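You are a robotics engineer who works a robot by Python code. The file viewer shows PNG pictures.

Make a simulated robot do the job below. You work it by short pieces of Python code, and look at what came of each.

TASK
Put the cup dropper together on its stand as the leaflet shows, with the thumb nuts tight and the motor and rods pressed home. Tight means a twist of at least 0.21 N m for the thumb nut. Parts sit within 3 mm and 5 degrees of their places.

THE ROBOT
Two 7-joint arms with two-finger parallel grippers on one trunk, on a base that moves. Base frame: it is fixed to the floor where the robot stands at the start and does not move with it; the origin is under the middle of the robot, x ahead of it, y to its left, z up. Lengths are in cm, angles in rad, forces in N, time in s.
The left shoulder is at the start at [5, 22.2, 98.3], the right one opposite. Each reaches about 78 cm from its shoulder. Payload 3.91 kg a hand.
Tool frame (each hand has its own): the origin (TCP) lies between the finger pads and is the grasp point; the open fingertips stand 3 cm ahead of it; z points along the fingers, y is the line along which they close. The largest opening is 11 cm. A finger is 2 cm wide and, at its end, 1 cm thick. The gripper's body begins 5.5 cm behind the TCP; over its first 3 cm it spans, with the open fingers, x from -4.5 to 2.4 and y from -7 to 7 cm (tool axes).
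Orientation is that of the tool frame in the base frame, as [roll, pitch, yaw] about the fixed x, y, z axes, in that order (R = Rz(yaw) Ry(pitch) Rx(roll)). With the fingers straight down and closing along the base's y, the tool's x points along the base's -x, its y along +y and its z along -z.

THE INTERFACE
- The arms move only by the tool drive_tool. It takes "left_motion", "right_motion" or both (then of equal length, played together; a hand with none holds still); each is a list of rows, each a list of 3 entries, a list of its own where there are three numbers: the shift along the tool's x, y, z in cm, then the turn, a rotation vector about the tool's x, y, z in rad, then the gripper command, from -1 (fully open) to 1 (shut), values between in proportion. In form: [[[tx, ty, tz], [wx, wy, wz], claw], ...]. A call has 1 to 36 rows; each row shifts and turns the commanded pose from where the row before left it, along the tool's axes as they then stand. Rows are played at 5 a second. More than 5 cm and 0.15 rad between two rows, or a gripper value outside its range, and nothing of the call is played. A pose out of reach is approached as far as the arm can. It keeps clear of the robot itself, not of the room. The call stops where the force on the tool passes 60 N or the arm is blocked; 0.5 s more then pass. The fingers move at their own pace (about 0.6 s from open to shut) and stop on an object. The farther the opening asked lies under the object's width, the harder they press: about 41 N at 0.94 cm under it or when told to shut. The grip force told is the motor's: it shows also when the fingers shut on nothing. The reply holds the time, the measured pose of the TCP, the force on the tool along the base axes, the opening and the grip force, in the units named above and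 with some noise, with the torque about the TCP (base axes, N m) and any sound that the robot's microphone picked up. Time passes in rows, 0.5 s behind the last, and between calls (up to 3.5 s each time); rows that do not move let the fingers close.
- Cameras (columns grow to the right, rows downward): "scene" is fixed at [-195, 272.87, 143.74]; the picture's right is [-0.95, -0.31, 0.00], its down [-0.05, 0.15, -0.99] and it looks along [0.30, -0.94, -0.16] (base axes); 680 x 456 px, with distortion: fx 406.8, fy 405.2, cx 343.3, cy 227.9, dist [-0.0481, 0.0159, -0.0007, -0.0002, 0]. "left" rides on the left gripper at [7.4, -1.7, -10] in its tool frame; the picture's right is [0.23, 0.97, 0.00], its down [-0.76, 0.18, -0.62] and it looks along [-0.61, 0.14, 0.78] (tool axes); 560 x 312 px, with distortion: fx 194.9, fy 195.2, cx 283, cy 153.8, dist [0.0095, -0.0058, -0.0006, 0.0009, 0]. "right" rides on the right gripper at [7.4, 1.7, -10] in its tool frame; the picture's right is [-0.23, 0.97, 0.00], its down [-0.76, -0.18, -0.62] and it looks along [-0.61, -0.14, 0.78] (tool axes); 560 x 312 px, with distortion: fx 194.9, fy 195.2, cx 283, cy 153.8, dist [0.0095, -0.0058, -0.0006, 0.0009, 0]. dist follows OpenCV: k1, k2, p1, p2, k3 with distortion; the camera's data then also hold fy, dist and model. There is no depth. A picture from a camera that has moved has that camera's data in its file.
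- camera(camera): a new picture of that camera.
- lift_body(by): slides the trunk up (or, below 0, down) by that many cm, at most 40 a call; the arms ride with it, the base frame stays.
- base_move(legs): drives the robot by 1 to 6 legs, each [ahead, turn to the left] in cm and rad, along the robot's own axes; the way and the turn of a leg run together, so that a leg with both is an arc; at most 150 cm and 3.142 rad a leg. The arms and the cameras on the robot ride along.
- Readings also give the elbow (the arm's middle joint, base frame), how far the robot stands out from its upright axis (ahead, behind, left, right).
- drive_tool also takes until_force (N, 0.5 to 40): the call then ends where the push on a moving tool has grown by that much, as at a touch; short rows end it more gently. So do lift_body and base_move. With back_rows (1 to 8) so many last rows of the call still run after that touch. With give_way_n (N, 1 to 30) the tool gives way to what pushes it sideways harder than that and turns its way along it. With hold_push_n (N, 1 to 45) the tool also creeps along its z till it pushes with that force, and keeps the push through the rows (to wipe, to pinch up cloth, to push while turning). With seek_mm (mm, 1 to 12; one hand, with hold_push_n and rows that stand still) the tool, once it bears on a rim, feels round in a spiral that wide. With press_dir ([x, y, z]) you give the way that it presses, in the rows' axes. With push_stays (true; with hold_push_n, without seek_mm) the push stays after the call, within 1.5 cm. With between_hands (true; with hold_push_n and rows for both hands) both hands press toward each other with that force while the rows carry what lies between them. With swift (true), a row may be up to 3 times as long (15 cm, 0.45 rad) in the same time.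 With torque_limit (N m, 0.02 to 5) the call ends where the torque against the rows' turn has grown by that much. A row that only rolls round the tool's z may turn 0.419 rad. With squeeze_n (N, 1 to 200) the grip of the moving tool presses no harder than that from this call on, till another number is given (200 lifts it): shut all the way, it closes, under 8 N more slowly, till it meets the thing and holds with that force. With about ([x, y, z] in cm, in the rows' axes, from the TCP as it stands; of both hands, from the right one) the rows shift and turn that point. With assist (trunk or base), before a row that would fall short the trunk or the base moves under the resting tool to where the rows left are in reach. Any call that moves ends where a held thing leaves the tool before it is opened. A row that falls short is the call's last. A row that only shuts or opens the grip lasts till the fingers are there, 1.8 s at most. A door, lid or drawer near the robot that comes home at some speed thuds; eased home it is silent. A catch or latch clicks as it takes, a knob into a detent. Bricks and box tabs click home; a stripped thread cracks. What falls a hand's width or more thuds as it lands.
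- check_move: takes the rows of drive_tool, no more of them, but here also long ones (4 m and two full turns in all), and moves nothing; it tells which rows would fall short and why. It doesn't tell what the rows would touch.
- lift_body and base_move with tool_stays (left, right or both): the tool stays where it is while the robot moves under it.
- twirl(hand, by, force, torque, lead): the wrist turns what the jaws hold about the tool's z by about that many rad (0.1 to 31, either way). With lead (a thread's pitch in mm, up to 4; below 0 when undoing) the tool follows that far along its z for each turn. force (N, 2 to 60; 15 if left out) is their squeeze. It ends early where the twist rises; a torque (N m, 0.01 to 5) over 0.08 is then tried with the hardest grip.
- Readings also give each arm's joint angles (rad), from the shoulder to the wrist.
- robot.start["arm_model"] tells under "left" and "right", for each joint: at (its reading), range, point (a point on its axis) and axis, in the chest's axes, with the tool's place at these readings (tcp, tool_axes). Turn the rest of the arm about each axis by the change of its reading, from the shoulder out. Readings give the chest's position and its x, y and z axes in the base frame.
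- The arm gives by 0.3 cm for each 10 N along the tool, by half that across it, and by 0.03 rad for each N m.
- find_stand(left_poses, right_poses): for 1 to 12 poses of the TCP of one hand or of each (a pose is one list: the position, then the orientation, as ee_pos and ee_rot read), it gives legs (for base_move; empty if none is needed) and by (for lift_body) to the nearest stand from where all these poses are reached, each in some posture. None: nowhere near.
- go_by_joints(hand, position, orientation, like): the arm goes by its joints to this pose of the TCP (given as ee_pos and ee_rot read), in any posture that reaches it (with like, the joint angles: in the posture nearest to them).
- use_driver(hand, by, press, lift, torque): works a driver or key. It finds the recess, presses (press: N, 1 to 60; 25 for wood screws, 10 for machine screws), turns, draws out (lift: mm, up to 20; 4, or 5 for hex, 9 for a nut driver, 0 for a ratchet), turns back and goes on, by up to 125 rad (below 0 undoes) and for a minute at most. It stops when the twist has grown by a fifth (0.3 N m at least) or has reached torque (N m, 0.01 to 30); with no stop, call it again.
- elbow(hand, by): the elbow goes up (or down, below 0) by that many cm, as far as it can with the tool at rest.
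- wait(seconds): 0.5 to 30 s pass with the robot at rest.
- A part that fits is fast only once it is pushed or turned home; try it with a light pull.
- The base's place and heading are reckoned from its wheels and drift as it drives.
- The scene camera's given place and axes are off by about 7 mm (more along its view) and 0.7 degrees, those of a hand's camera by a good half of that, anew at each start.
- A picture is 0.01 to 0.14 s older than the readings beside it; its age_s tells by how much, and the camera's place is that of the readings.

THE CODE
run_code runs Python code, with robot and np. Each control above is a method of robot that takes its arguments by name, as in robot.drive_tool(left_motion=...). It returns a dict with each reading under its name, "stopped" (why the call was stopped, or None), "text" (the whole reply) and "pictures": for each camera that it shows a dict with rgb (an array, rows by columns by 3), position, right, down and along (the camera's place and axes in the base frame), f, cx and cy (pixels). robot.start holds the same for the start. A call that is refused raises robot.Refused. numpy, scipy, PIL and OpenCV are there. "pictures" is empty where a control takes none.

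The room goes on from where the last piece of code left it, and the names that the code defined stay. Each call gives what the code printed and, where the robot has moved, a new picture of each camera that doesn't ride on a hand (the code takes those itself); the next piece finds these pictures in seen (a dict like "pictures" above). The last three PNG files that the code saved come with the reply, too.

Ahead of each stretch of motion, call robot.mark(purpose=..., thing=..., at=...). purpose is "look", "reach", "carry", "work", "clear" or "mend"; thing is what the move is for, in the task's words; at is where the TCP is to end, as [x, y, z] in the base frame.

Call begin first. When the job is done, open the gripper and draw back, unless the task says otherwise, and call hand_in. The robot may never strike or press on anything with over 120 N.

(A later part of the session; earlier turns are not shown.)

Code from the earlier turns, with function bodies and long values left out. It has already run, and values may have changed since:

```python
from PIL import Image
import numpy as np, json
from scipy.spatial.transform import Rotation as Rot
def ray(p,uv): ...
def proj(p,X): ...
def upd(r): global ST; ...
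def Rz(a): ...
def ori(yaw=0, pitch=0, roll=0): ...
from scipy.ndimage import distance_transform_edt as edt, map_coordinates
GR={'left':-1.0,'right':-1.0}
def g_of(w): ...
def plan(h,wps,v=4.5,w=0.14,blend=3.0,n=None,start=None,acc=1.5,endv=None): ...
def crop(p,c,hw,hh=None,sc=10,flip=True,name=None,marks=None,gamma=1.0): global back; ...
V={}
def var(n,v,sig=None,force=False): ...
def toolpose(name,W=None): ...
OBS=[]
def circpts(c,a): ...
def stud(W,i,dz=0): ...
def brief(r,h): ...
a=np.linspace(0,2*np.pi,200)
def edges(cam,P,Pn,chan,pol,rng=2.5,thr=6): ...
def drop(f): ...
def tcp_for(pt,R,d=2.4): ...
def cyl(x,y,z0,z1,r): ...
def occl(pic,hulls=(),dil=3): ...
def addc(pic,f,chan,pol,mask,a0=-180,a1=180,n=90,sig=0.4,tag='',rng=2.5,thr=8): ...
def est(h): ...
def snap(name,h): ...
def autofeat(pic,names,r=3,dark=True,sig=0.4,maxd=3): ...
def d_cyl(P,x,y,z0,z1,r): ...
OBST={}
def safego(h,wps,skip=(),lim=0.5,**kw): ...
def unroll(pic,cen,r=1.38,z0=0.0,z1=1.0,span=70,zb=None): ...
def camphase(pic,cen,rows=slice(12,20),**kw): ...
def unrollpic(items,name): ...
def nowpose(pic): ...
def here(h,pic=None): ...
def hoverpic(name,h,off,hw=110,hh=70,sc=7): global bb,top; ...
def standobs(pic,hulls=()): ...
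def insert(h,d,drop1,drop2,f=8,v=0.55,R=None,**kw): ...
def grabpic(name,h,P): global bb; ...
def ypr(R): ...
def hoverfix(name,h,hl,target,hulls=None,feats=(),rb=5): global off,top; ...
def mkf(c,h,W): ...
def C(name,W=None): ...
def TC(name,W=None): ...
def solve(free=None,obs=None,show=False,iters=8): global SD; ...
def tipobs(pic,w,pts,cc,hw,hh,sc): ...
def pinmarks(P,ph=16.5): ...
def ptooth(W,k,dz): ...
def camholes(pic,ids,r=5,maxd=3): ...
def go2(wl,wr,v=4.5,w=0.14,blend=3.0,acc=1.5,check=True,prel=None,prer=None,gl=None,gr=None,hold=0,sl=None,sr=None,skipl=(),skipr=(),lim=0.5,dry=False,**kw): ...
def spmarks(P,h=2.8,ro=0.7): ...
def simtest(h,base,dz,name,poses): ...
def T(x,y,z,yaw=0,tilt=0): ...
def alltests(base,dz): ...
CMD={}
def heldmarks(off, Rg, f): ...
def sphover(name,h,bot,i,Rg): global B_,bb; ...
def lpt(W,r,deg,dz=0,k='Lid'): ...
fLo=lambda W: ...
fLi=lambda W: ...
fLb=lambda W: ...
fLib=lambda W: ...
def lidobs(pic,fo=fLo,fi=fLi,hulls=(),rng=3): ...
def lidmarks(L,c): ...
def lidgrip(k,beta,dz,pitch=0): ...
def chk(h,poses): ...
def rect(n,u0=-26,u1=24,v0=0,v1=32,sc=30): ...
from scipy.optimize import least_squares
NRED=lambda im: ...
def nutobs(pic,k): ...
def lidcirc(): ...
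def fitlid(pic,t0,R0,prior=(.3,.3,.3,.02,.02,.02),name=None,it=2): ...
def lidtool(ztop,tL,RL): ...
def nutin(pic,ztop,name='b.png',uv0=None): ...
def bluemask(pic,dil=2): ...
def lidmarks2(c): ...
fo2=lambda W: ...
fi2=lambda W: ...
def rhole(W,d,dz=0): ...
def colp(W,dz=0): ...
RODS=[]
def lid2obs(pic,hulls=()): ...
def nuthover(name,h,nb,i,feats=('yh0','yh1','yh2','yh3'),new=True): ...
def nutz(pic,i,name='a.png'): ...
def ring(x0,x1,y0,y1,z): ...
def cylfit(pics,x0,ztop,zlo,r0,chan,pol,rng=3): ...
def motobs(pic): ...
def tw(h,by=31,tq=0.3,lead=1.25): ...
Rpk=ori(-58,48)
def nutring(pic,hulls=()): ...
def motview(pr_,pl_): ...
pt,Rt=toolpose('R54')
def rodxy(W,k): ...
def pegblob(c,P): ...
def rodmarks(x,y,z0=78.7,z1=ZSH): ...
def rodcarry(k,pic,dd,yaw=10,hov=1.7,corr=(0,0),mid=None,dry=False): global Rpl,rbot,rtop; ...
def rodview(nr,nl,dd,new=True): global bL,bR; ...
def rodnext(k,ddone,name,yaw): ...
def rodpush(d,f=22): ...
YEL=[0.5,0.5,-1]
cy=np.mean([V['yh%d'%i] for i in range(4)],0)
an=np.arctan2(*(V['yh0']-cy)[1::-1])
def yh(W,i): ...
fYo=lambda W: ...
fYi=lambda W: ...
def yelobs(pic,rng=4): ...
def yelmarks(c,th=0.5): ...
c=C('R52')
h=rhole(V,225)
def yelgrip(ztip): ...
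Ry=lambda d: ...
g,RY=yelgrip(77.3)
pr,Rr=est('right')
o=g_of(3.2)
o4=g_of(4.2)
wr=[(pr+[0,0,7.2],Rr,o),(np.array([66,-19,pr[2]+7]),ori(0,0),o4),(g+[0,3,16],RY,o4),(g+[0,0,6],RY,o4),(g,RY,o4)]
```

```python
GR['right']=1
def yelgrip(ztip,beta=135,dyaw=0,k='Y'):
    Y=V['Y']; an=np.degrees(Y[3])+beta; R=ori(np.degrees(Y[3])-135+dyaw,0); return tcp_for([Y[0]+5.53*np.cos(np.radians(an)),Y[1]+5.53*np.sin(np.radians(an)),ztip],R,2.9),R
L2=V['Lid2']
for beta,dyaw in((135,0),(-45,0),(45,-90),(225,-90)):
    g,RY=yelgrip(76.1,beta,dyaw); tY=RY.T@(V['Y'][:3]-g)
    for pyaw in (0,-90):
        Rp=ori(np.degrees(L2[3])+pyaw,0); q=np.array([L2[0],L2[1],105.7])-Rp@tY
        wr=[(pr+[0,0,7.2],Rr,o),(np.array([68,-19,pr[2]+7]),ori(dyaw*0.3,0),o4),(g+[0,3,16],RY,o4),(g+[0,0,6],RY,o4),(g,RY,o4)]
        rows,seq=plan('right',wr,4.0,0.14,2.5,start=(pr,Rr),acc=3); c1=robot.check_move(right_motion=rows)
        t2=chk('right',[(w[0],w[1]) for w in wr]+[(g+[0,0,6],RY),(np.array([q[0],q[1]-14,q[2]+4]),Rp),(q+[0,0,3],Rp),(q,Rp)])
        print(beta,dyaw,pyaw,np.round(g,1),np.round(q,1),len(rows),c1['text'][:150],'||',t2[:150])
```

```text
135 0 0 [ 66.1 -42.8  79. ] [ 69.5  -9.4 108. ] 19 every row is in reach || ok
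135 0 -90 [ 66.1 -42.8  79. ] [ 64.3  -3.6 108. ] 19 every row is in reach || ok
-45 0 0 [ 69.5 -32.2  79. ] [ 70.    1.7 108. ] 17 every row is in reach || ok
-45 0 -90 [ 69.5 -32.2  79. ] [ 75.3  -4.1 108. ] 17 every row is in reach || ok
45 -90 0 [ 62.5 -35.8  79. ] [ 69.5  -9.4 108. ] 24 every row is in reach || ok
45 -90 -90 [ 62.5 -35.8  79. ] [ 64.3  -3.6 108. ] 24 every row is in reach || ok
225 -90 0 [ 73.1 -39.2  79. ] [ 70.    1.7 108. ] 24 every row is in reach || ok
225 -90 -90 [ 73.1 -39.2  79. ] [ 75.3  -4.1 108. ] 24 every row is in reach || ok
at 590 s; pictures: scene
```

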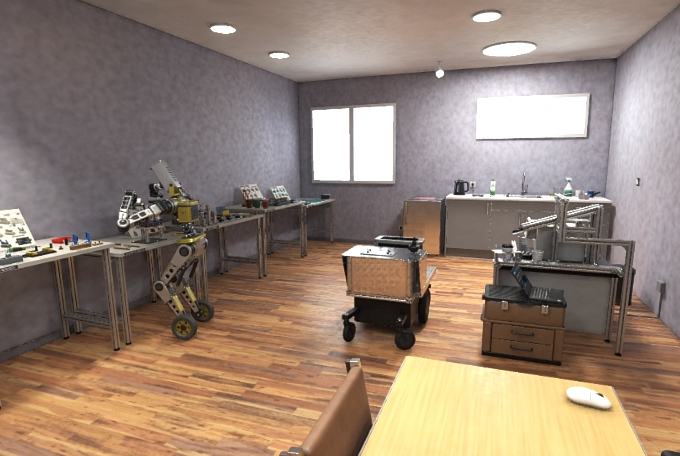

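```python
g,RY=yelgrip(77.3); pr,Rr=est('right')
wr=[(pr+[0,0,7.2],Rr,o),(np.array([70,-19,pr[2]+6.5]),ori(0,0),o4),(g+[2,3,16],RY,o4),(g+[0,0,6],RY,o4),(g,RY,o4)]
robot.mark(purpose='reach',thing='yellow ring (letting go of the last rod)',at=[float(x) for x in g])
GR['right']=o
r=safego('right',wr,v=4.0,blend=2.5,acc=3,hold=1,pre=[[[0,0,0],[0,0,0],o]]*2,start=(pr,Rr))
snap('R70','right'); snap('L74','left'); yelobs('R70',2.5); autofeat('R70',['yh0','yh1','yh2','yh3'],r=6,maxd=3); solve()
c=C('R70'); crop(c,(280,156),280,156,sc=3,name='a.png',marks=yelmarks(c,0.6),gamma=0.8)
pt,Rt=toolpose('R70'); g,RY=yelgrip(77.3); print(np.round(g-pt,2),np.round(ypr(Rt),2),np.round(ypr(RY),2),np.round(V['Y'],3))
lid2obs('L74'); nutring('L74'); solve(); c=C('L74'); crop(c,proj(c,V['Lid2'][:3]+[0,0,5.5]),72,66,sc=8,name='b.png',gamma=0.7,marks=[proj(c,np.vstack([circpts([*rhole(V,d_,z),r_],a[::8]) for z,r_ in((0,.6),(12,.6),(13.4,.05)) for d_ in(45,135,225,315)]))])
```

```text
clear [(0.95, 'rodS225'), (1.5, 'table'), (2.99, 'motorS'), (3.29, 'rodS135'), (4.28, 'rodS315')]
right t 594.5 pos [ 66.12 -42.78  80.09] ypr [-17.5  -0.   -0.1] F [0.6, 0.1, -0.4] T [-0.02, 0.0, 0.01] w 4.16 gf 0.0 stopped: None
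   q [1.721, 2.004, -2.028, 2.068, -1.785, 1.323, -2.496] elbow [39.39, -50.01, 106.67] chest [33.02, -0.27, 109.2]
   >> stops so far: 1
   est-aim [ 0.03 -0.04 -0.06] [-0.05  0.06  0.25]
R70 50 30 |    yh0 [ 2.8 -0.8]   yh1 [0.4 1.2]   yh3 [0.6 0. ]
[-0.04  0.06  0.08] [-17.46  -0.02  -0.07] [-17.67  -0.     0.  ] [ 67.789 -37.5    76.706   2.048]
L74 rim 33 7 
 nut 0 20 nut 1 20 nut 2 16
at 595 s; pictures: scene, a.png, b.png
```

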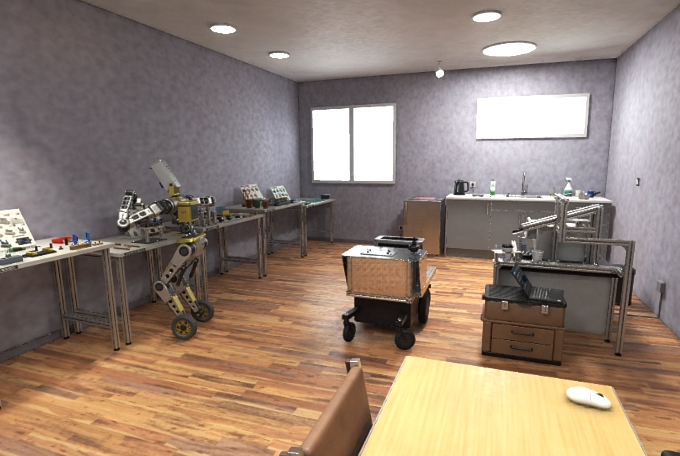

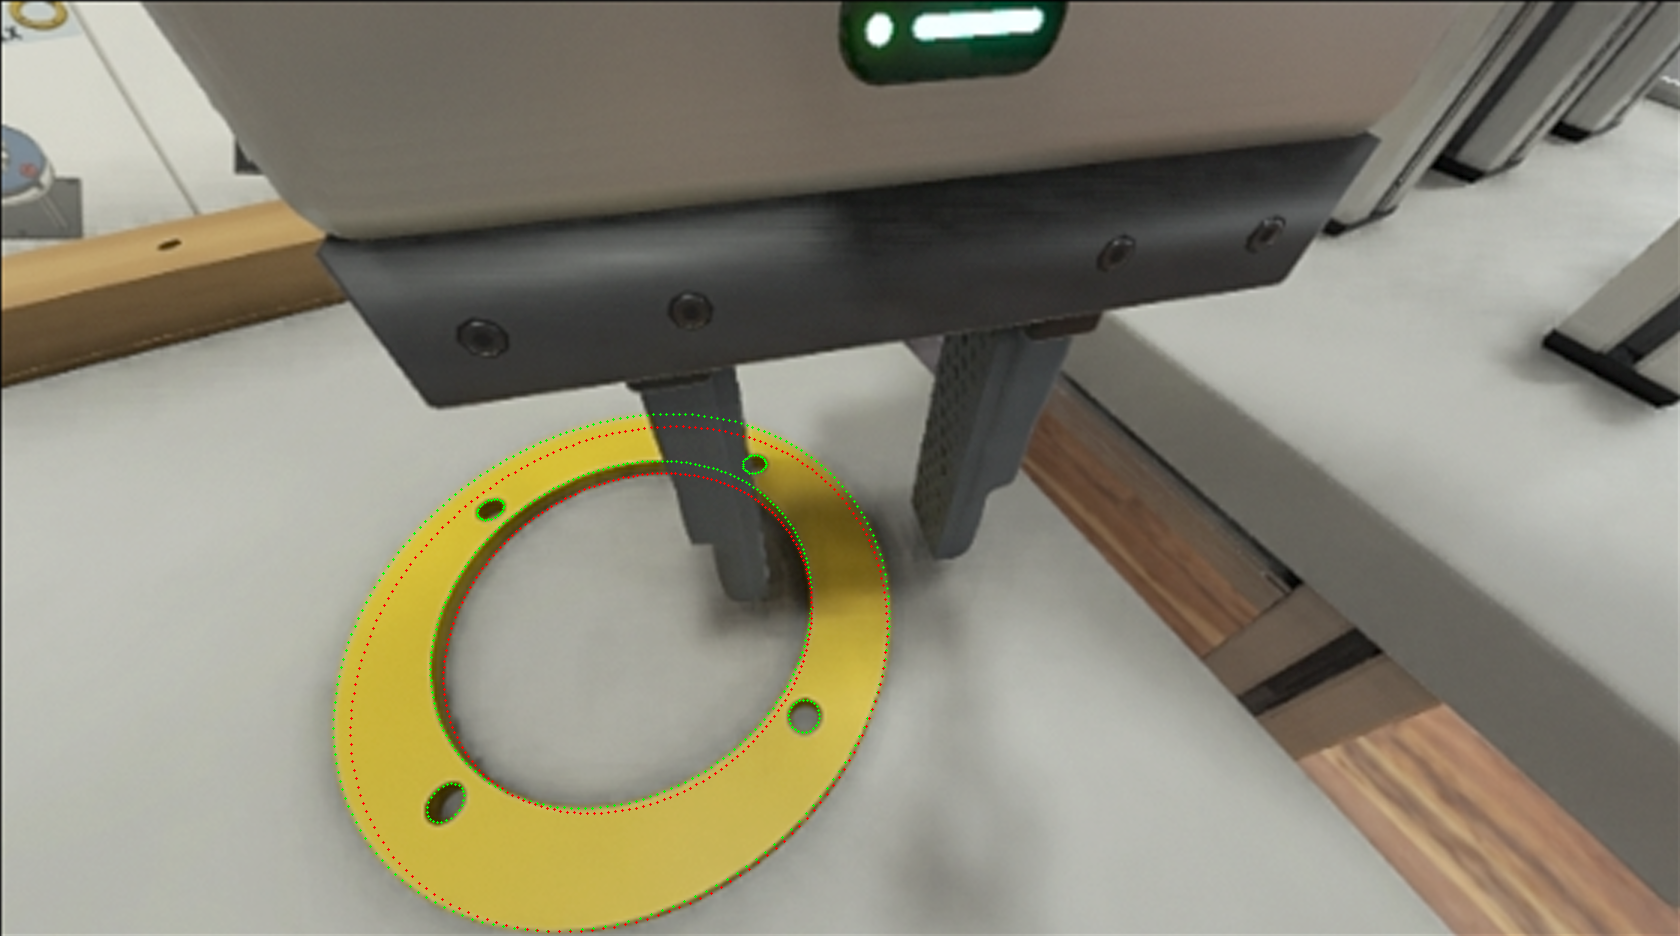

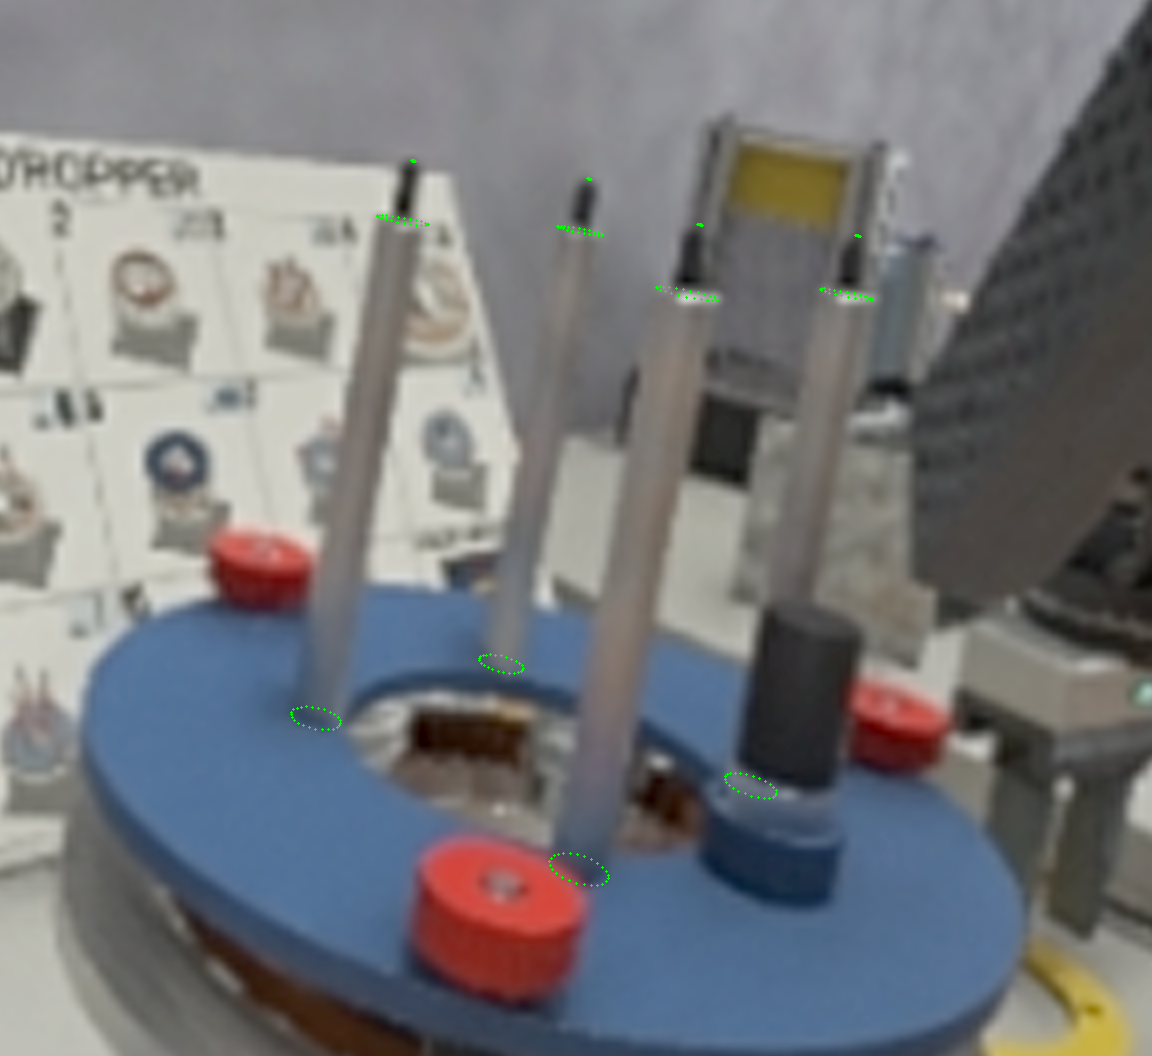

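```python
OBS[:]=[o_ for o_ in OBS if not(o_['pic']=='R70' and o_['tag'].startswith('yh'))]; solve()
robot.mark(purpose='reach',thing='yellow ring',at=[float(x) for x in yelgrip(76.15)[0]])
o3=g_of(3.5)
rows=[[[0.015,0.02,0.4],[0,0,0],o3]]*2+[[[0,0,0.2],[0,0,0],o3]]*4+[[[0,0,-0.07],[0,0,0],o3]]+[[[0,0,0],[0,0,0],1]]*2
r=upd(robot.drive_tool(right_motion=rows,until_force=3,back_rows=3)); brief(r,'right'); GR['right']=1; CMD['right']=None
snap('R71','right'); c=C('R71'); crop(c,(280,156),280,156,sc=3,name='a.png',marks=yelmarks(c,0.6),gamma=0.8); print(np.round(est('right')[0],2))
```

```text
right t 597.2 pos [ 66.02 -42.74  79.04] ypr [-17.5  -0.   -0.1] F [-0.5, 0.5, 1.0] T [-0.04, 0.02, 0.01] w 1.9 gf 41.0 stopped: None
   q [1.703, 1.988, -2.058, 2.053, -1.796, 1.278, -2.489] elbow [39.6, -50.26, 106.66] chest [33.02, -0.27, 109.2]
   >> a touch in row 6; it went on from row 7
   >> stops so far: 1
[ 66.12 -42.79  79.01]
at 597 s; pictures: scene, a.png
```

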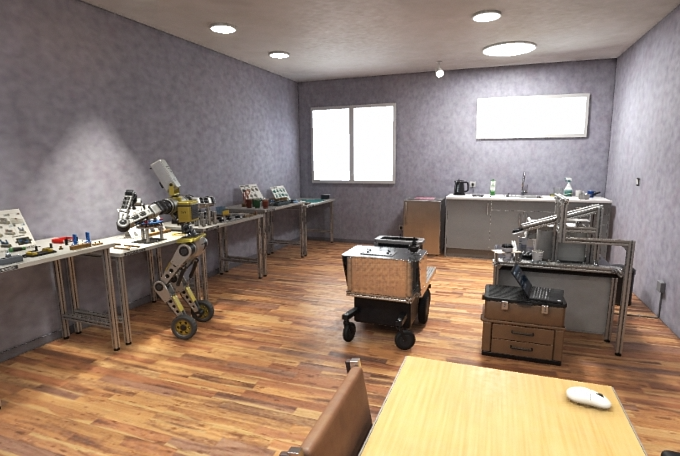

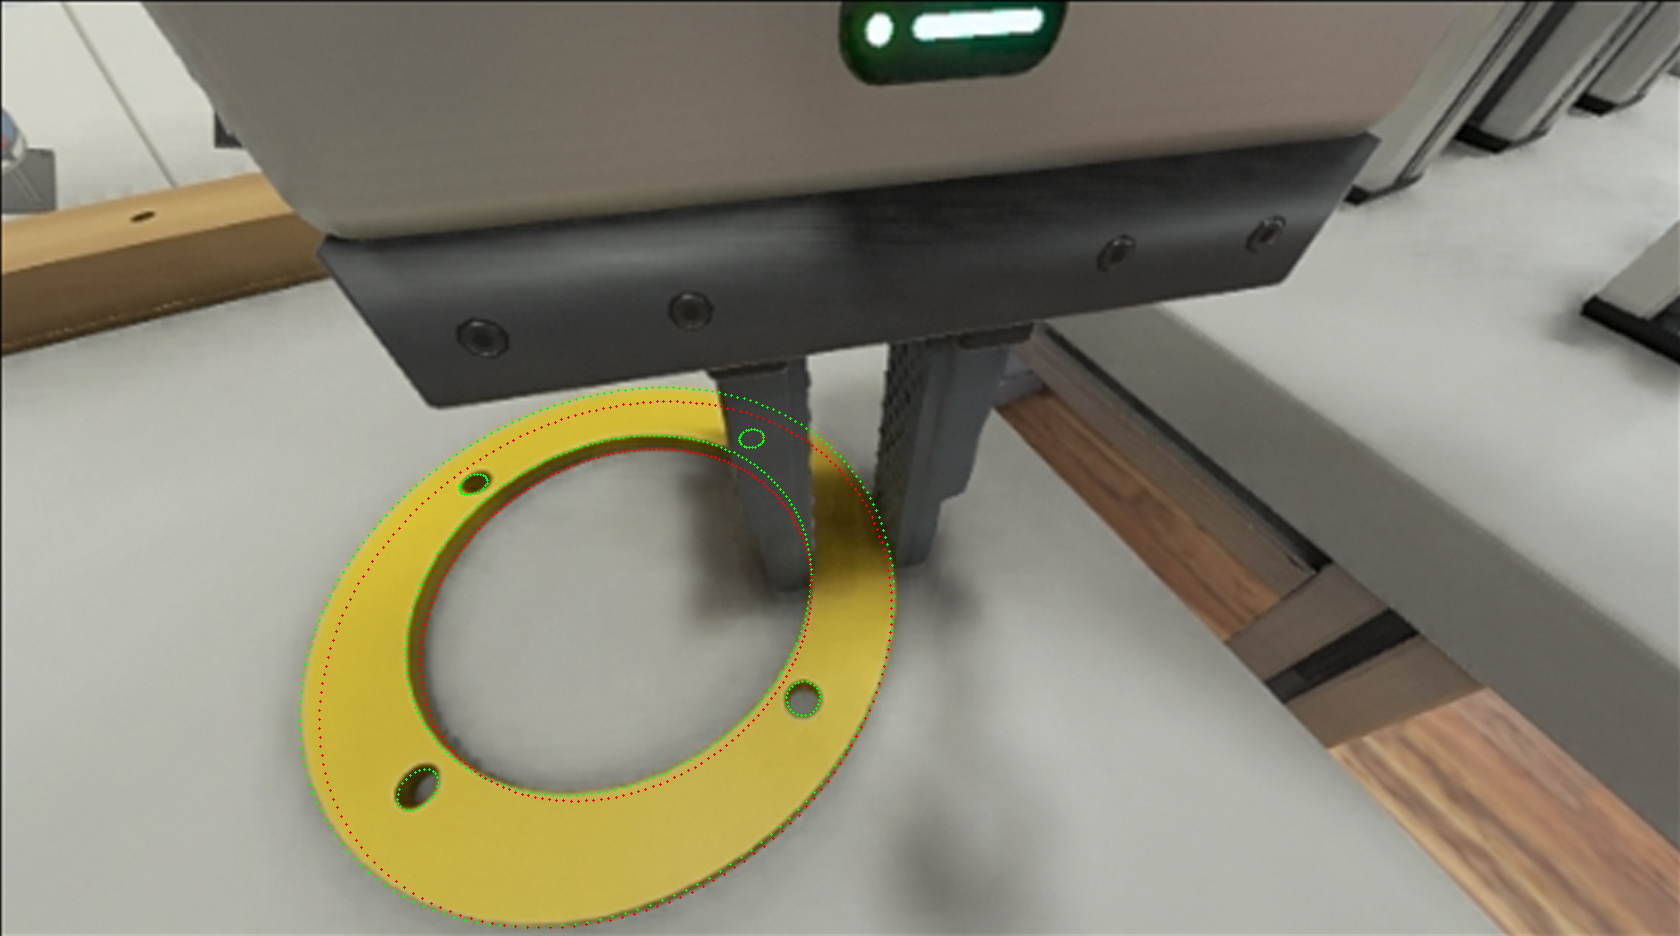

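```python
def fityel(pic,t0,R0,prior=(.3,.3,.3,.03,.03,.03),it=2):
    tc=TC(pic); m=occl(pic,dil=3); t,R=t0.copy(),R0.copy(); Ro,Ri=V['Ryo'][0],V['Ryi'][0]
    for _ in range(it):
        W=lambda P:np.atleast_2d(P)@R.T+t; cp=R.T@(tc['position']-t); a0=np.arctan2(cp[1],cp[0]); dd=np.hypot(*cp[:2]); obs=[]
        def ge(cx,cy,r,aa,pol,chan=YEL,thr=12):
            uv=edges(tc,W(circpts([cx,cy,0,r],aa)),W(circpts([cx,cy,0,r+.05],aa)),chan,pol,2.5,thr)
            return uv[~m[uv[:,1].round().astype(int),uv[:,0].round().astype(int)]] if len(uv) else uv
        for i in range(4):
            cx,cy=V['rrod'][0]*np.cos(i*np.pi/2),V['rrod'][0]*np.sin(i*np.pi/2); uv=ge(cx,cy,.37,np.linspace(0,2*np.pi,25)[:-1],1)
            if len(uv)>=16: obs.append(('h%d'%i,cx,cy,.37,uv,True))
        hw=np.arccos(min(1,Ro/dd)); obs.append(('out',0,0,Ro,ge(0,0,Ro,np.linspace(a0+hw+.05,a0+2*np.pi-hw-.05,100),-1),False))
        hi=np.arccos(min(1,Ri/dd)); obs.append(('in',0,0,Ri,ge(0,0,Ri,np.linspace(a0-hi+.05,a0+hi-.05,40),1),False))
        rays=[np.array([ray(tc,q) for q in o_[4]]) if len(o_[4]) else np.zeros((0,3)) for o_ in obs]
        def res(x,show=False):
            Rx_=Rot.from_rotvec(x[3:6]).as_matrix()@R0; tx=t0+x[:3]; cp=Rx_.T@(tc['position']-tx); out=[]
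            for o_,rr in zip(obs,rays):
                if not len(rr): continue
                d_=rr@Rx_; s_=-cp[2]/d_[:,2]; P=cp+d_*s_[:,None]; e=np.hypot(P[:,0]-o_[1],P[:,1]-o_[2])-o_[3]
                if o_[5]: e=e-np.median(e)
                if show: print('  ',o_[0],len(e),'mean %.3f rms %.3f'%(e.mean(),np.sqrt((e**2).mean())),end='')
                out.append(e/(s_*0.002*np.sqrt(max(1,len(e)/8))))
            return np.r_[np.concatenate(out),x[:6]/np.array(prior)]
        x=least_squares(res,np.zeros(6),loss='soft_l1').x; t=t0+x[:3]; R=Rot.from_rotvec(x[3:]).as_matrix()@R0
    res(x,True); print('\n  shift',np.round(x[:3],3),'turn',np.round(np.degrees(x[3:]),2)); return t,R
pt,Rt=toolpose('R71'); tY,RYt=fityel('R71',Rt.T@(V['Y'][:3]-pt),Rt.T@Rz(np.degrees(V['Y'][3])),prior=(.3,.3,.1,.005,.005,.03)); print(np.round(tY,3),np.round(np.degrees(Rot.from_matrix(Rt@RYt).as_euler('xyz')),2))
L2=V['Lid2']; ZR=L2[2]+12.0
Rq=Rz(np.degrees(L2[3])+135)@RYt.T; q=np.array([L2[0],L2[1],ZR+1.4+0.6+0.6])-Rq@tY; print(q,np.round(ypr(Rq),2))
pr,Rr=est('right')
wr=[(pr+[0,0,5],Rr,1),(np.array([71,-35,104]),Rr,1),(np.array([72,-24,q[2]+2]),Rq,1),(q+[0,-1,2],Rq,1),(q,Rq,1)]
rows,seq=plan('right',wr,3.8,0.14,2.5,start=(pr,Rr),acc=3); print(len(rows),robot.check_move(right_motion=rows)['text'][:300])
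for p,R,g_ in seq:
    cc=p+R@tY; P=np.vstack([circpts([cc[0],cc[1],cc[2]-0.6,r_],a) for r_ in(4.6,5.6,6.6)]); print(np.round(cc,1),min((round(float(d_cyl(P,*c_).min()),1),n) for n,c_ in OBST.items()),end=' | ')
```

```text
h0 24 mean -0.000 rms 0.005   h1 24 mean -0.002 rms 0.011   h3 24 mean 0.000 rms 0.011   out 64 mean -0.006 rms 0.010   in 37 mean -0.004 rms 0.006
  shift [-0.023 -0.027  0.017] turn [-0.01  0.07  0.64]
[-0.032  5.531  2.313] [ 5.0000e-02 -6.0000e-02  1.1667e+02]
[ 69.56215145  -9.35171117 110.14119889] [-1.88  0.01 -0.1 ]
18 every row is in reach
[ 67.8 -37.5  77.4] (16.9, 'rack') | [ 67.8 -37.5  79.3] (16.9, 'rack') | [ 68.  -37.2  82.3] (16.7, 'rack') | [ 68.8 -35.9  85.8] (15.3, 'lidS') | [ 69.7 -34.6  89.3] (13.4, 'lidS') | [ 70.5 -33.2  92.7] (12.0, 'lidS') | [ 71.3 -31.9  96.2] (11.0, 'lidS') | [ 72.2 -30.5  99.6] (11.1, 'lidS') | [ 72.6 -28.4 102.5] (11.5, 'lidS') | [ 72.5 -25.3 104.8] (10.4, 'rodS315') | [ 72.4 -22.2 107.1] (7.3, 'rodS315') | [ 72.2 -19.1 109.2] (4.7, 'rodS315') | [ 71.7 -15.6 109.8] (2.7, 'rodS315') | [ 71.  -11.8 109.8] (2.6, 'rodS225') | [ 70.4  -8.1 109.8] (2.6, 'rodS225') | [ 69.9  -5.3 109.4] (2.2, 'rodS135') | [ 69.8  -4.1 108.4] (1.2, 'rodS135') | [ 69.8  -3.8 107.8] (0.6, 'rodS135') |
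at 597 s; pictures: scene
```

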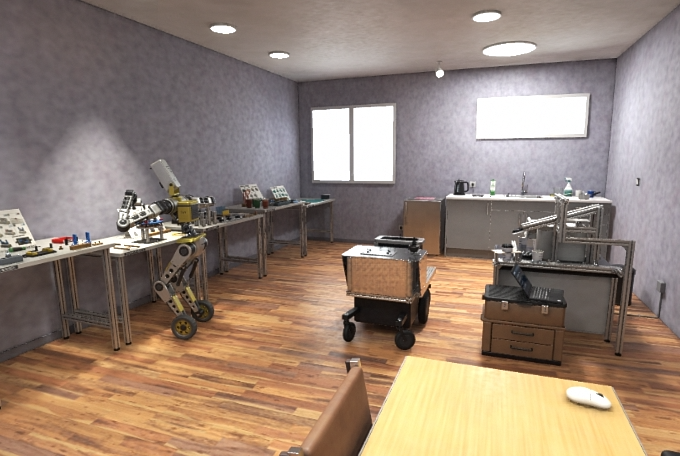

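```python
robot.mark(purpose='carry',thing='yellow ring over the rods\' pegs',at=[float(x) for x in q])
r=safego('right',wr,skip=('table',),v=3.8,blend=2.5,acc=3,hold=1,start=(pr,Rr))
def yelview(nr,nl,new=True):
    global tY,RYt
    if new:
        snap(nr,'right'); snap(nl,'left'); tY,RYt=fityel(nr,tY,RYt)
        pt,Rt=toolpose(nr); cc=pt+Rt@tY; t_=np.linspace(0,2*np.pi,25); hh=[np.array([[cc[0]+r_*np.cos(u),cc[1]+r_*np.sin(u),cc[2]-z] for r_ in(4.5,6.7) for u in(u0,u1) for z in(0,.6)]) for u0,u1 in zip(t_[:-1],t_[1:])]
        lid2obs(nr,hh); nutring(nr,hh+[cyl(*rhole(V,d_)[:2],93,106.6,.65) for d_ in RODS]); lid2obs(nl); nutring(nl); solve()
    pt,Rt=toolpose(nr); cc=pt+Rt@tY; Rw=Rt@RYt; rr=V['rrod'][0]; HH=[cc+Rw@np.array([rr*np.cos(i*np.pi/2),rr*np.sin(i*np.pi/2),-0.6]) for i in range(4)]
    for i,d_ in enumerate((135,225,315,45)): print('  hole',d_,'to shoulder',np.round(rhole(V,d_,12)-HH[i],2))
    print('tilt/yaw',np.round(np.degrees(Rot.from_matrix(Rw).as_euler('xyz'))-[0,0,135+np.degrees(V['Lid2'][3])],2),'pose-cmd',np.round(pt-CMD['right'][0],2) if CMD.get('right') else None,np.round(V['pic_'+nr][:3],2))
    Mr=np.vstack([circpts([*rhole(V,d_,z),r_],a[::8]) for z,r_ in((0,.6),(12,.6),(13.4,.05)) for d_ in(45,135,225,315)]); Mh=np.vstack([circpts([*(h_+[0,0,.6]),.37],a[::8]) for h_ in HH]+[circpts([0,0,0,V['Ryo'][0]],a)@Rw.T+cc])
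    c=C(nr); crop(c,(345,100),125,100,sc=5,name='a.png',gamma=0.75,marks=[(proj(c,Mr),(255,0,0)),proj(c,Mh)])
    c=C(nl); crop(c,proj(c,[cc[0],cc[1],106]),48,26,sc=14,name='b.png',gamma=0.75,marks=[(proj(c,Mr),(255,0,0)),proj(c,Mh)])
    return np.mean([rhole(V,d_,12)-HH[i] for i,d_ in enumerate((135,225,315,45))],0)
d=yelview('R72','L75'); print(d)
```

```text
clear [(2.28, 'rodS315'), (2.35, 'rodS225'), (7.6, 'rodS45'), (7.64, 'rodS135'), (16.45, 'nut2')]
right t 603.1 pos [ 69.66  -9.21 110.31] ypr [-2.  -0.3  0.1] F [0.3, -0.4, -0.9] T [-0.01, 0.01, -0.02] w 1.89 gf 41.5 stopped: None
   q [-0.461, 2.426, 0.963, 1.988, -0.773, 1.506, -1.885] elbow [58.56, -35.88, 129.79] chest [33.03, -0.27, 109.2]
   >> stops so far: 1
   est-aim [0.12 0.07 0.17] [ 0.17  0.28 -0.1 ]
   h0 24 mean -0.000 rms 0.009   h1 24 mean 0.002 rms 0.013   h3 24 mean -0.002 rms 0.008   out 59 mean 0.000 rms 0.011   in 37 mean -0.012 rms 0.015
  shift [-0.021  0.009  0.004] turn [ 0.02 -0.    0.01]
R72 rim 20 0 
 nut 0 16 nut 2 20
L75 rim 31 6 
 nut 0 20 nut 1 20 nut 2 16
  hole 135 to shoulder [-0.12 -0.15 -2.23]
  hole 225 to shoulder [-0.11 -0.15 -2.21]
  hole 315 to shoulder [-0.11 -0.13 -2.17]
  hole 45 to shoulder [-0.12 -0.13 -2.19]
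tilt/yaw [ 0.08 -0.32 -0.1 ] pose-cmd [0.1  0.12 0.19] [-0.02  0.05  0.02]
[-0.11724973 -0.13939318 -2.20006172]
at 603 s; pictures: scene, a.png, b.png
```

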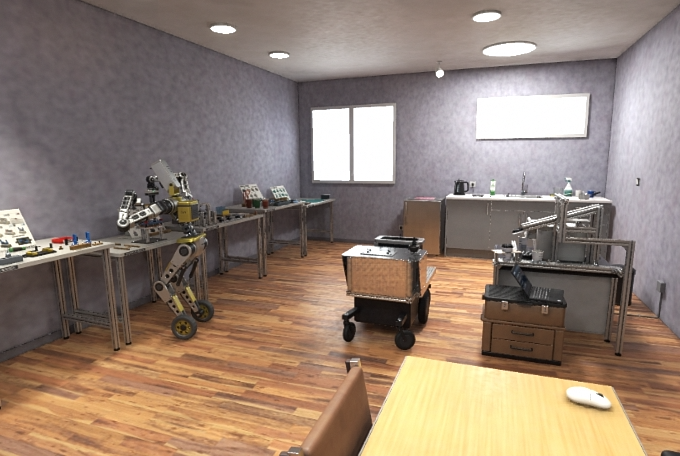

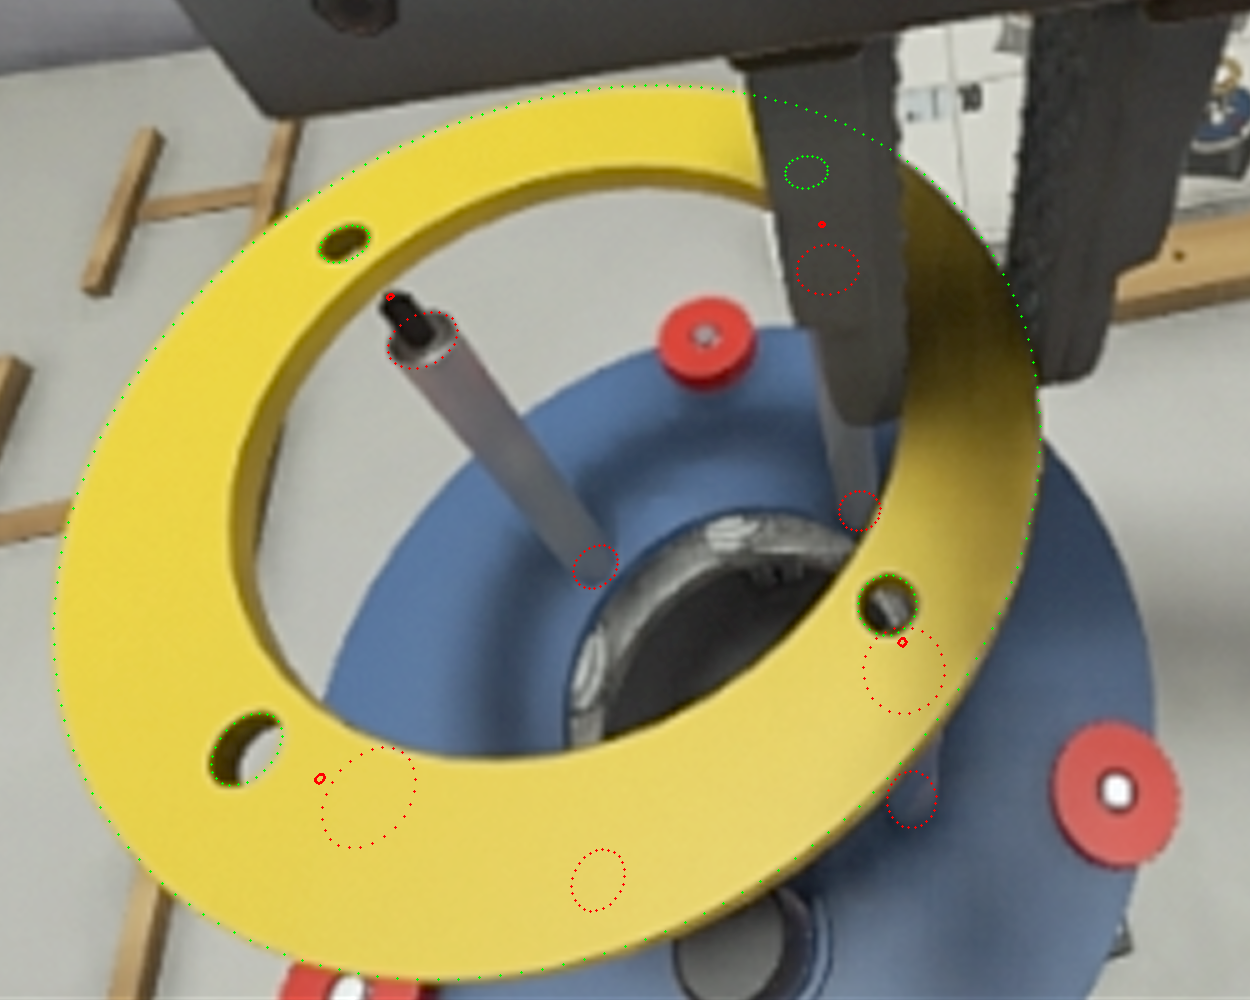

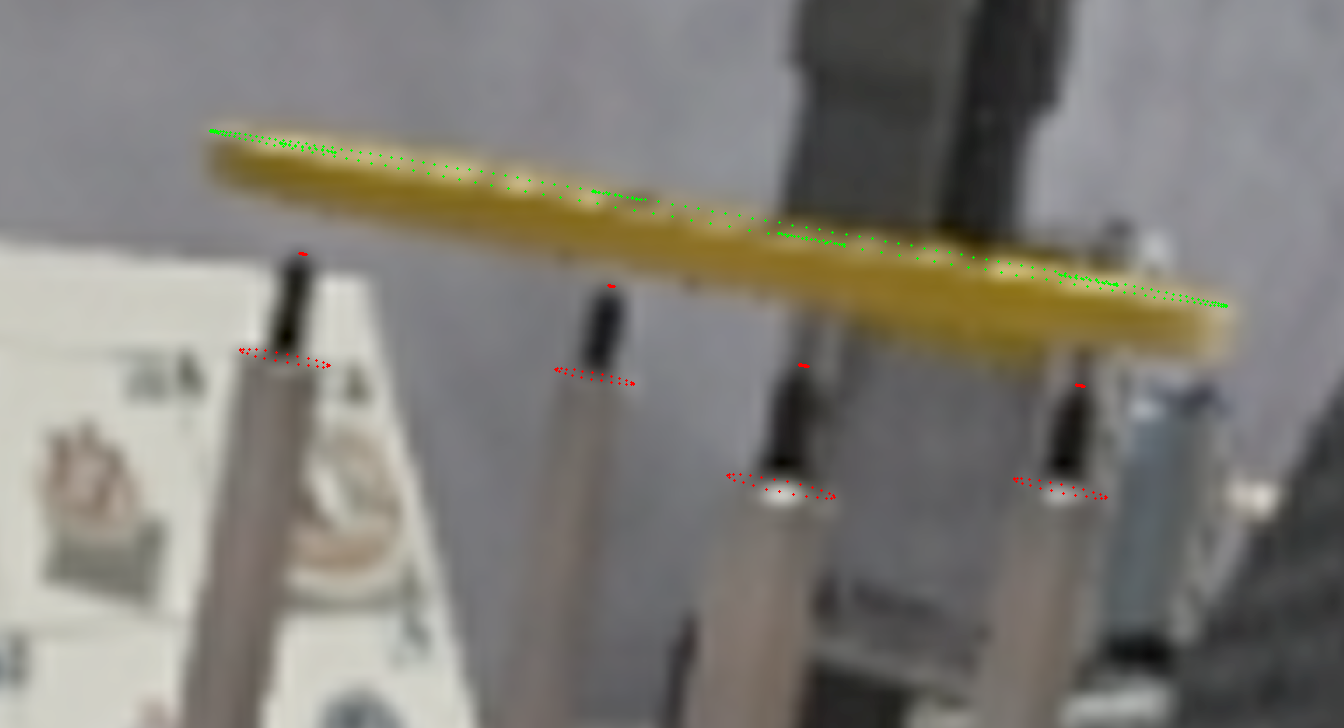

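```python
robot.mark(purpose='carry',thing='yellow ring down onto the rods',at=[float(x) for x in est('right')[0]+d])
r=insert('right',(-0.11,-0.12),0.45,-d[2]+0.45,f=7,v=0.38)
d=yelview('R73','L76'); print(d)
```

```text
right t 605.3 pos [ 69.59  -9.36 108.2 ] ypr [-2.  -0.2  0.1] F [-0.1, -0.4, 0.9] T [-0.02, -0.06, -0.03] w 1.89 gf 41.0 stopped: stopped in row 8 (right hand): the force on the tool changed by as much as was asked; the commanded pose now lies on the row's line, as far along as the tool got
   q [-0.478, 2.412, 0.935, 2.04, -0.81, 1.452, -1.869] elbow [58.91, -36.07, 129.18] chest [33.02, -0.27, 109.19]
   >> heard: pop
   >> stops so far: 1
   >> stopped in row 8 (right hand): the force on the tool changed by as much as was asked; the commanded pose now lies on the row's line, as far along as the tool got
   est-aim [0.07 0.04 0.53] [ 0.03 -0.09 -0.  ]
   h0 24 mean 0.007 rms 0.041   h1 24 mean 0.002 rms 0.016   h3 22 mean 0.029 rms 0.090   out 59 mean -0.024 rms 0.028   in 37 mean -0.007 rms 0.009
  shift [ 0.014 -0.007 -0.072] turn [0.11 0.23 0.2 ]
R73 rim 20 0 
 nut 0 17 nut 2 20
L76 rim 30 6 
 nut 0 20 nut 1 20 nut 2 16
  hole 135 to shoulder [-0.08  0.01 -0.2 ]
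  hole 225 to shoulder [-0.04  0.   -0.19]
  hole 315 to shoulder [-0.04  0.04 -0.14]
  hole 45 to shoulder [-0.08  0.05 -0.14]
tilt/yaw [ 0.27 -0.33 -0.3 ] pose-cmd None [-0.03 -0.03  0.04]
[-0.06181442  0.0255422  -0.16698026]
at 605 s; pictures: scene, a.png, b.png
```

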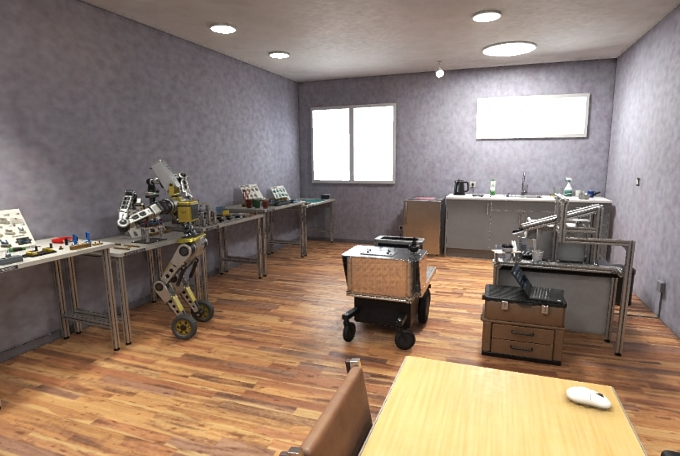

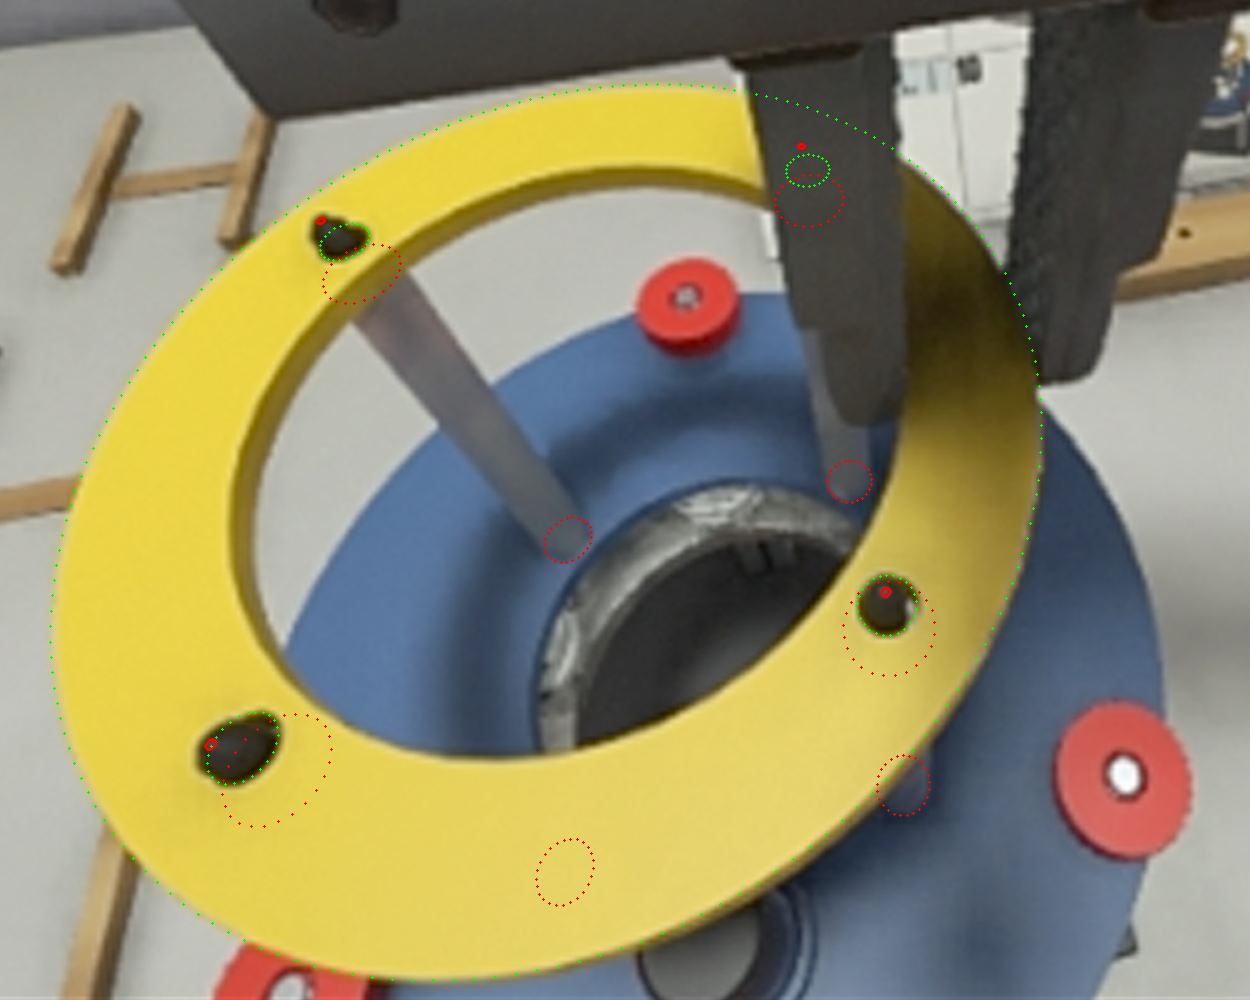

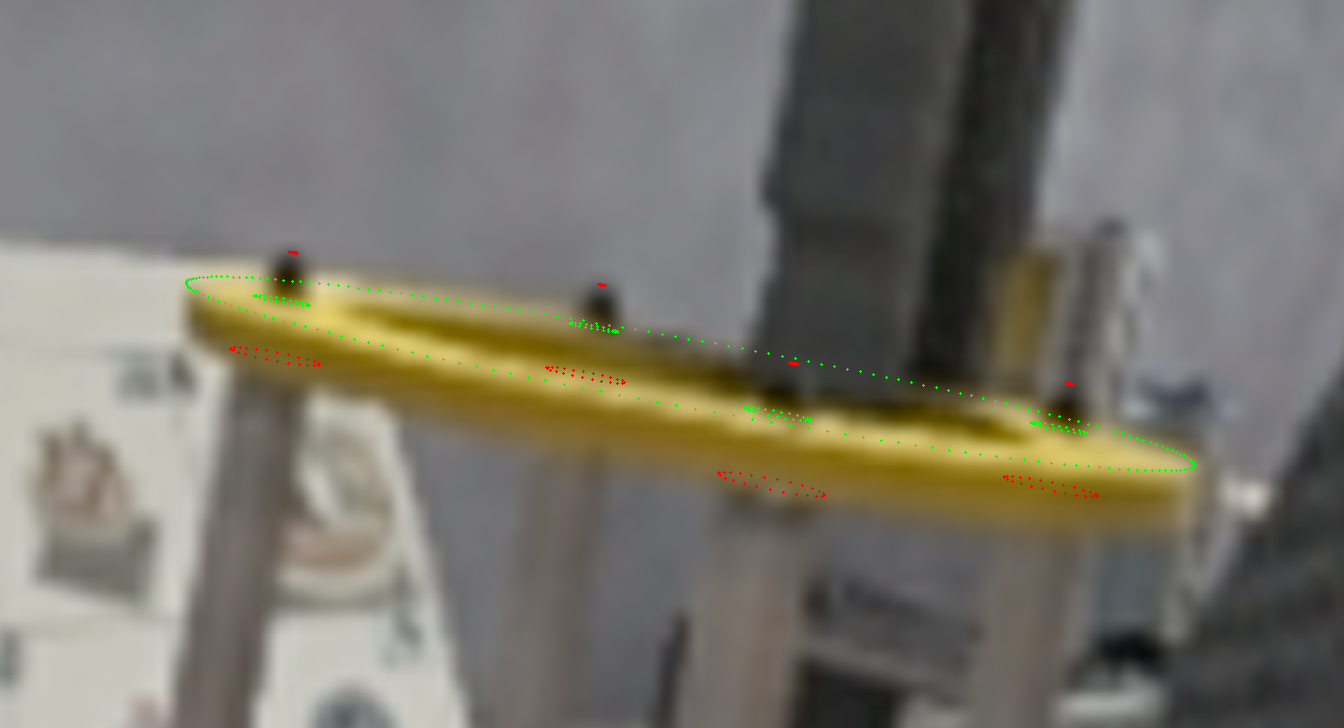

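```python
print(r['text'][-700:])
c0=C('L75'); cc=proj(c0,[*V['Lid2'][:2],99.5]); A_=crop(c0,cc,50,58,sc=7,gamma=0.8); B_=crop(C('L76'),cc,50,58,sc=7,gamma=0.8); Image.fromarray(np.hstack([A_,B_])).save('a.png')
g0=c0['rgb'].astype(np.float32); g1=C('L76')['rgb'].astype(np.float32)
from scipy.ndimage import shift as ndshift
def reg2(uv,hw,hh):
    x,y=int(uv[0]),int(uv[1]); P0=g0[y-hh:y+hh+1,x-hw:x+hw+1]
    def f(p):
        ys,xs=np.mgrid[y-hh:y+hh+1,x-hw:x+hw+1]; P1=np.stack([map_coordinates(g1[...,k],[ys+p[1],xs+p[0]],order=3) for k in range(3)],-1); return (P1*p[2]+p[3]-P0).ravel()
    s_=least_squares(f,[0,0,1,0]); return np.round(s_.x[:2],2),round(float(np.sqrt((s_.fun**2).mean())),1)
for i in range(3): print('nut',i,reg2(proj(c0,stud(V,i,4.6)),9,7))
for d_ in(45,135,225,315): print('rod',d_,[reg2(proj(c0,rhole(V,d_,z)),5,hh) for z,hh in((0.5,4),(6,3),(9.5,3),(13.3,2))])
```

```text
9]
right_ft_torque: [-0.02, -0.06, -0.03]
right_gripper_width: 1.89
right_grasp_force: 41.0
right_joint angles: [-0.478, 2.412, 0.935, 2.04, -0.81, 1.452, -1.869]
right_elbow: [58.91, -36.07, 129.18]
right joints allow a turn about the tool's z of: [4.887, -1.222]
trunk travel left (down, up): [-33.3, 14.9]
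robot x, y, heading: [32.98, -0.31, 0.233]
stands out: [38.2, 29.3, 51.9, 47.9]
chest position: [33.02, -0.27, 109.19]
chest axes: [[0.9726, 0.2326, 0.0001], [-0.2326, 0.9726, 0.0], [-0.0001, 0.0, 1.0]]
heard: pop
stops so far: 1
stopped in row 8 (right hand): the force on the tool changed by as much as was asked; the commanded pose now lies on the row's line, as far along as the tool got
nut 0 (array([0.04, 0.1 ]), 3.5)
nut 1 (array([ 0.01, -0.03]), 3.3)
nut 2 (array([0.03, 0.06]), 2.7)
rod 45 [(array([-0.  , -0.01]), 3.3), (array([-0.  ,  0.03]), 1.6), (array([ 0., -0.]), 3.1), (array([-0.04,  0.2 ]), 23.0)]
rod 135 [(array([ 0., -0.]), 3.4), (array([0.02, 0.15]), 1.9), (array([-0.08,  0.44]), 2.3), (array([0.28, 0.12]), 41.5)]
rod 225 [(array([0.01, 0.11]), 4.0), (array([0.  , 0.03]), 2.1), (array([0.  , 0.01]), 3.8), (array([-0.07,  0.44]), 20.0)]
rod 315 [(array([-0.01,  0.11]), 2.2), (array([-0.03, -0.19]), 2.5), (array([0.01, 0.25]), 2.8), (array([-0.19,  0.52]), 15.4)]
at 605 s; pictures: a.png
```

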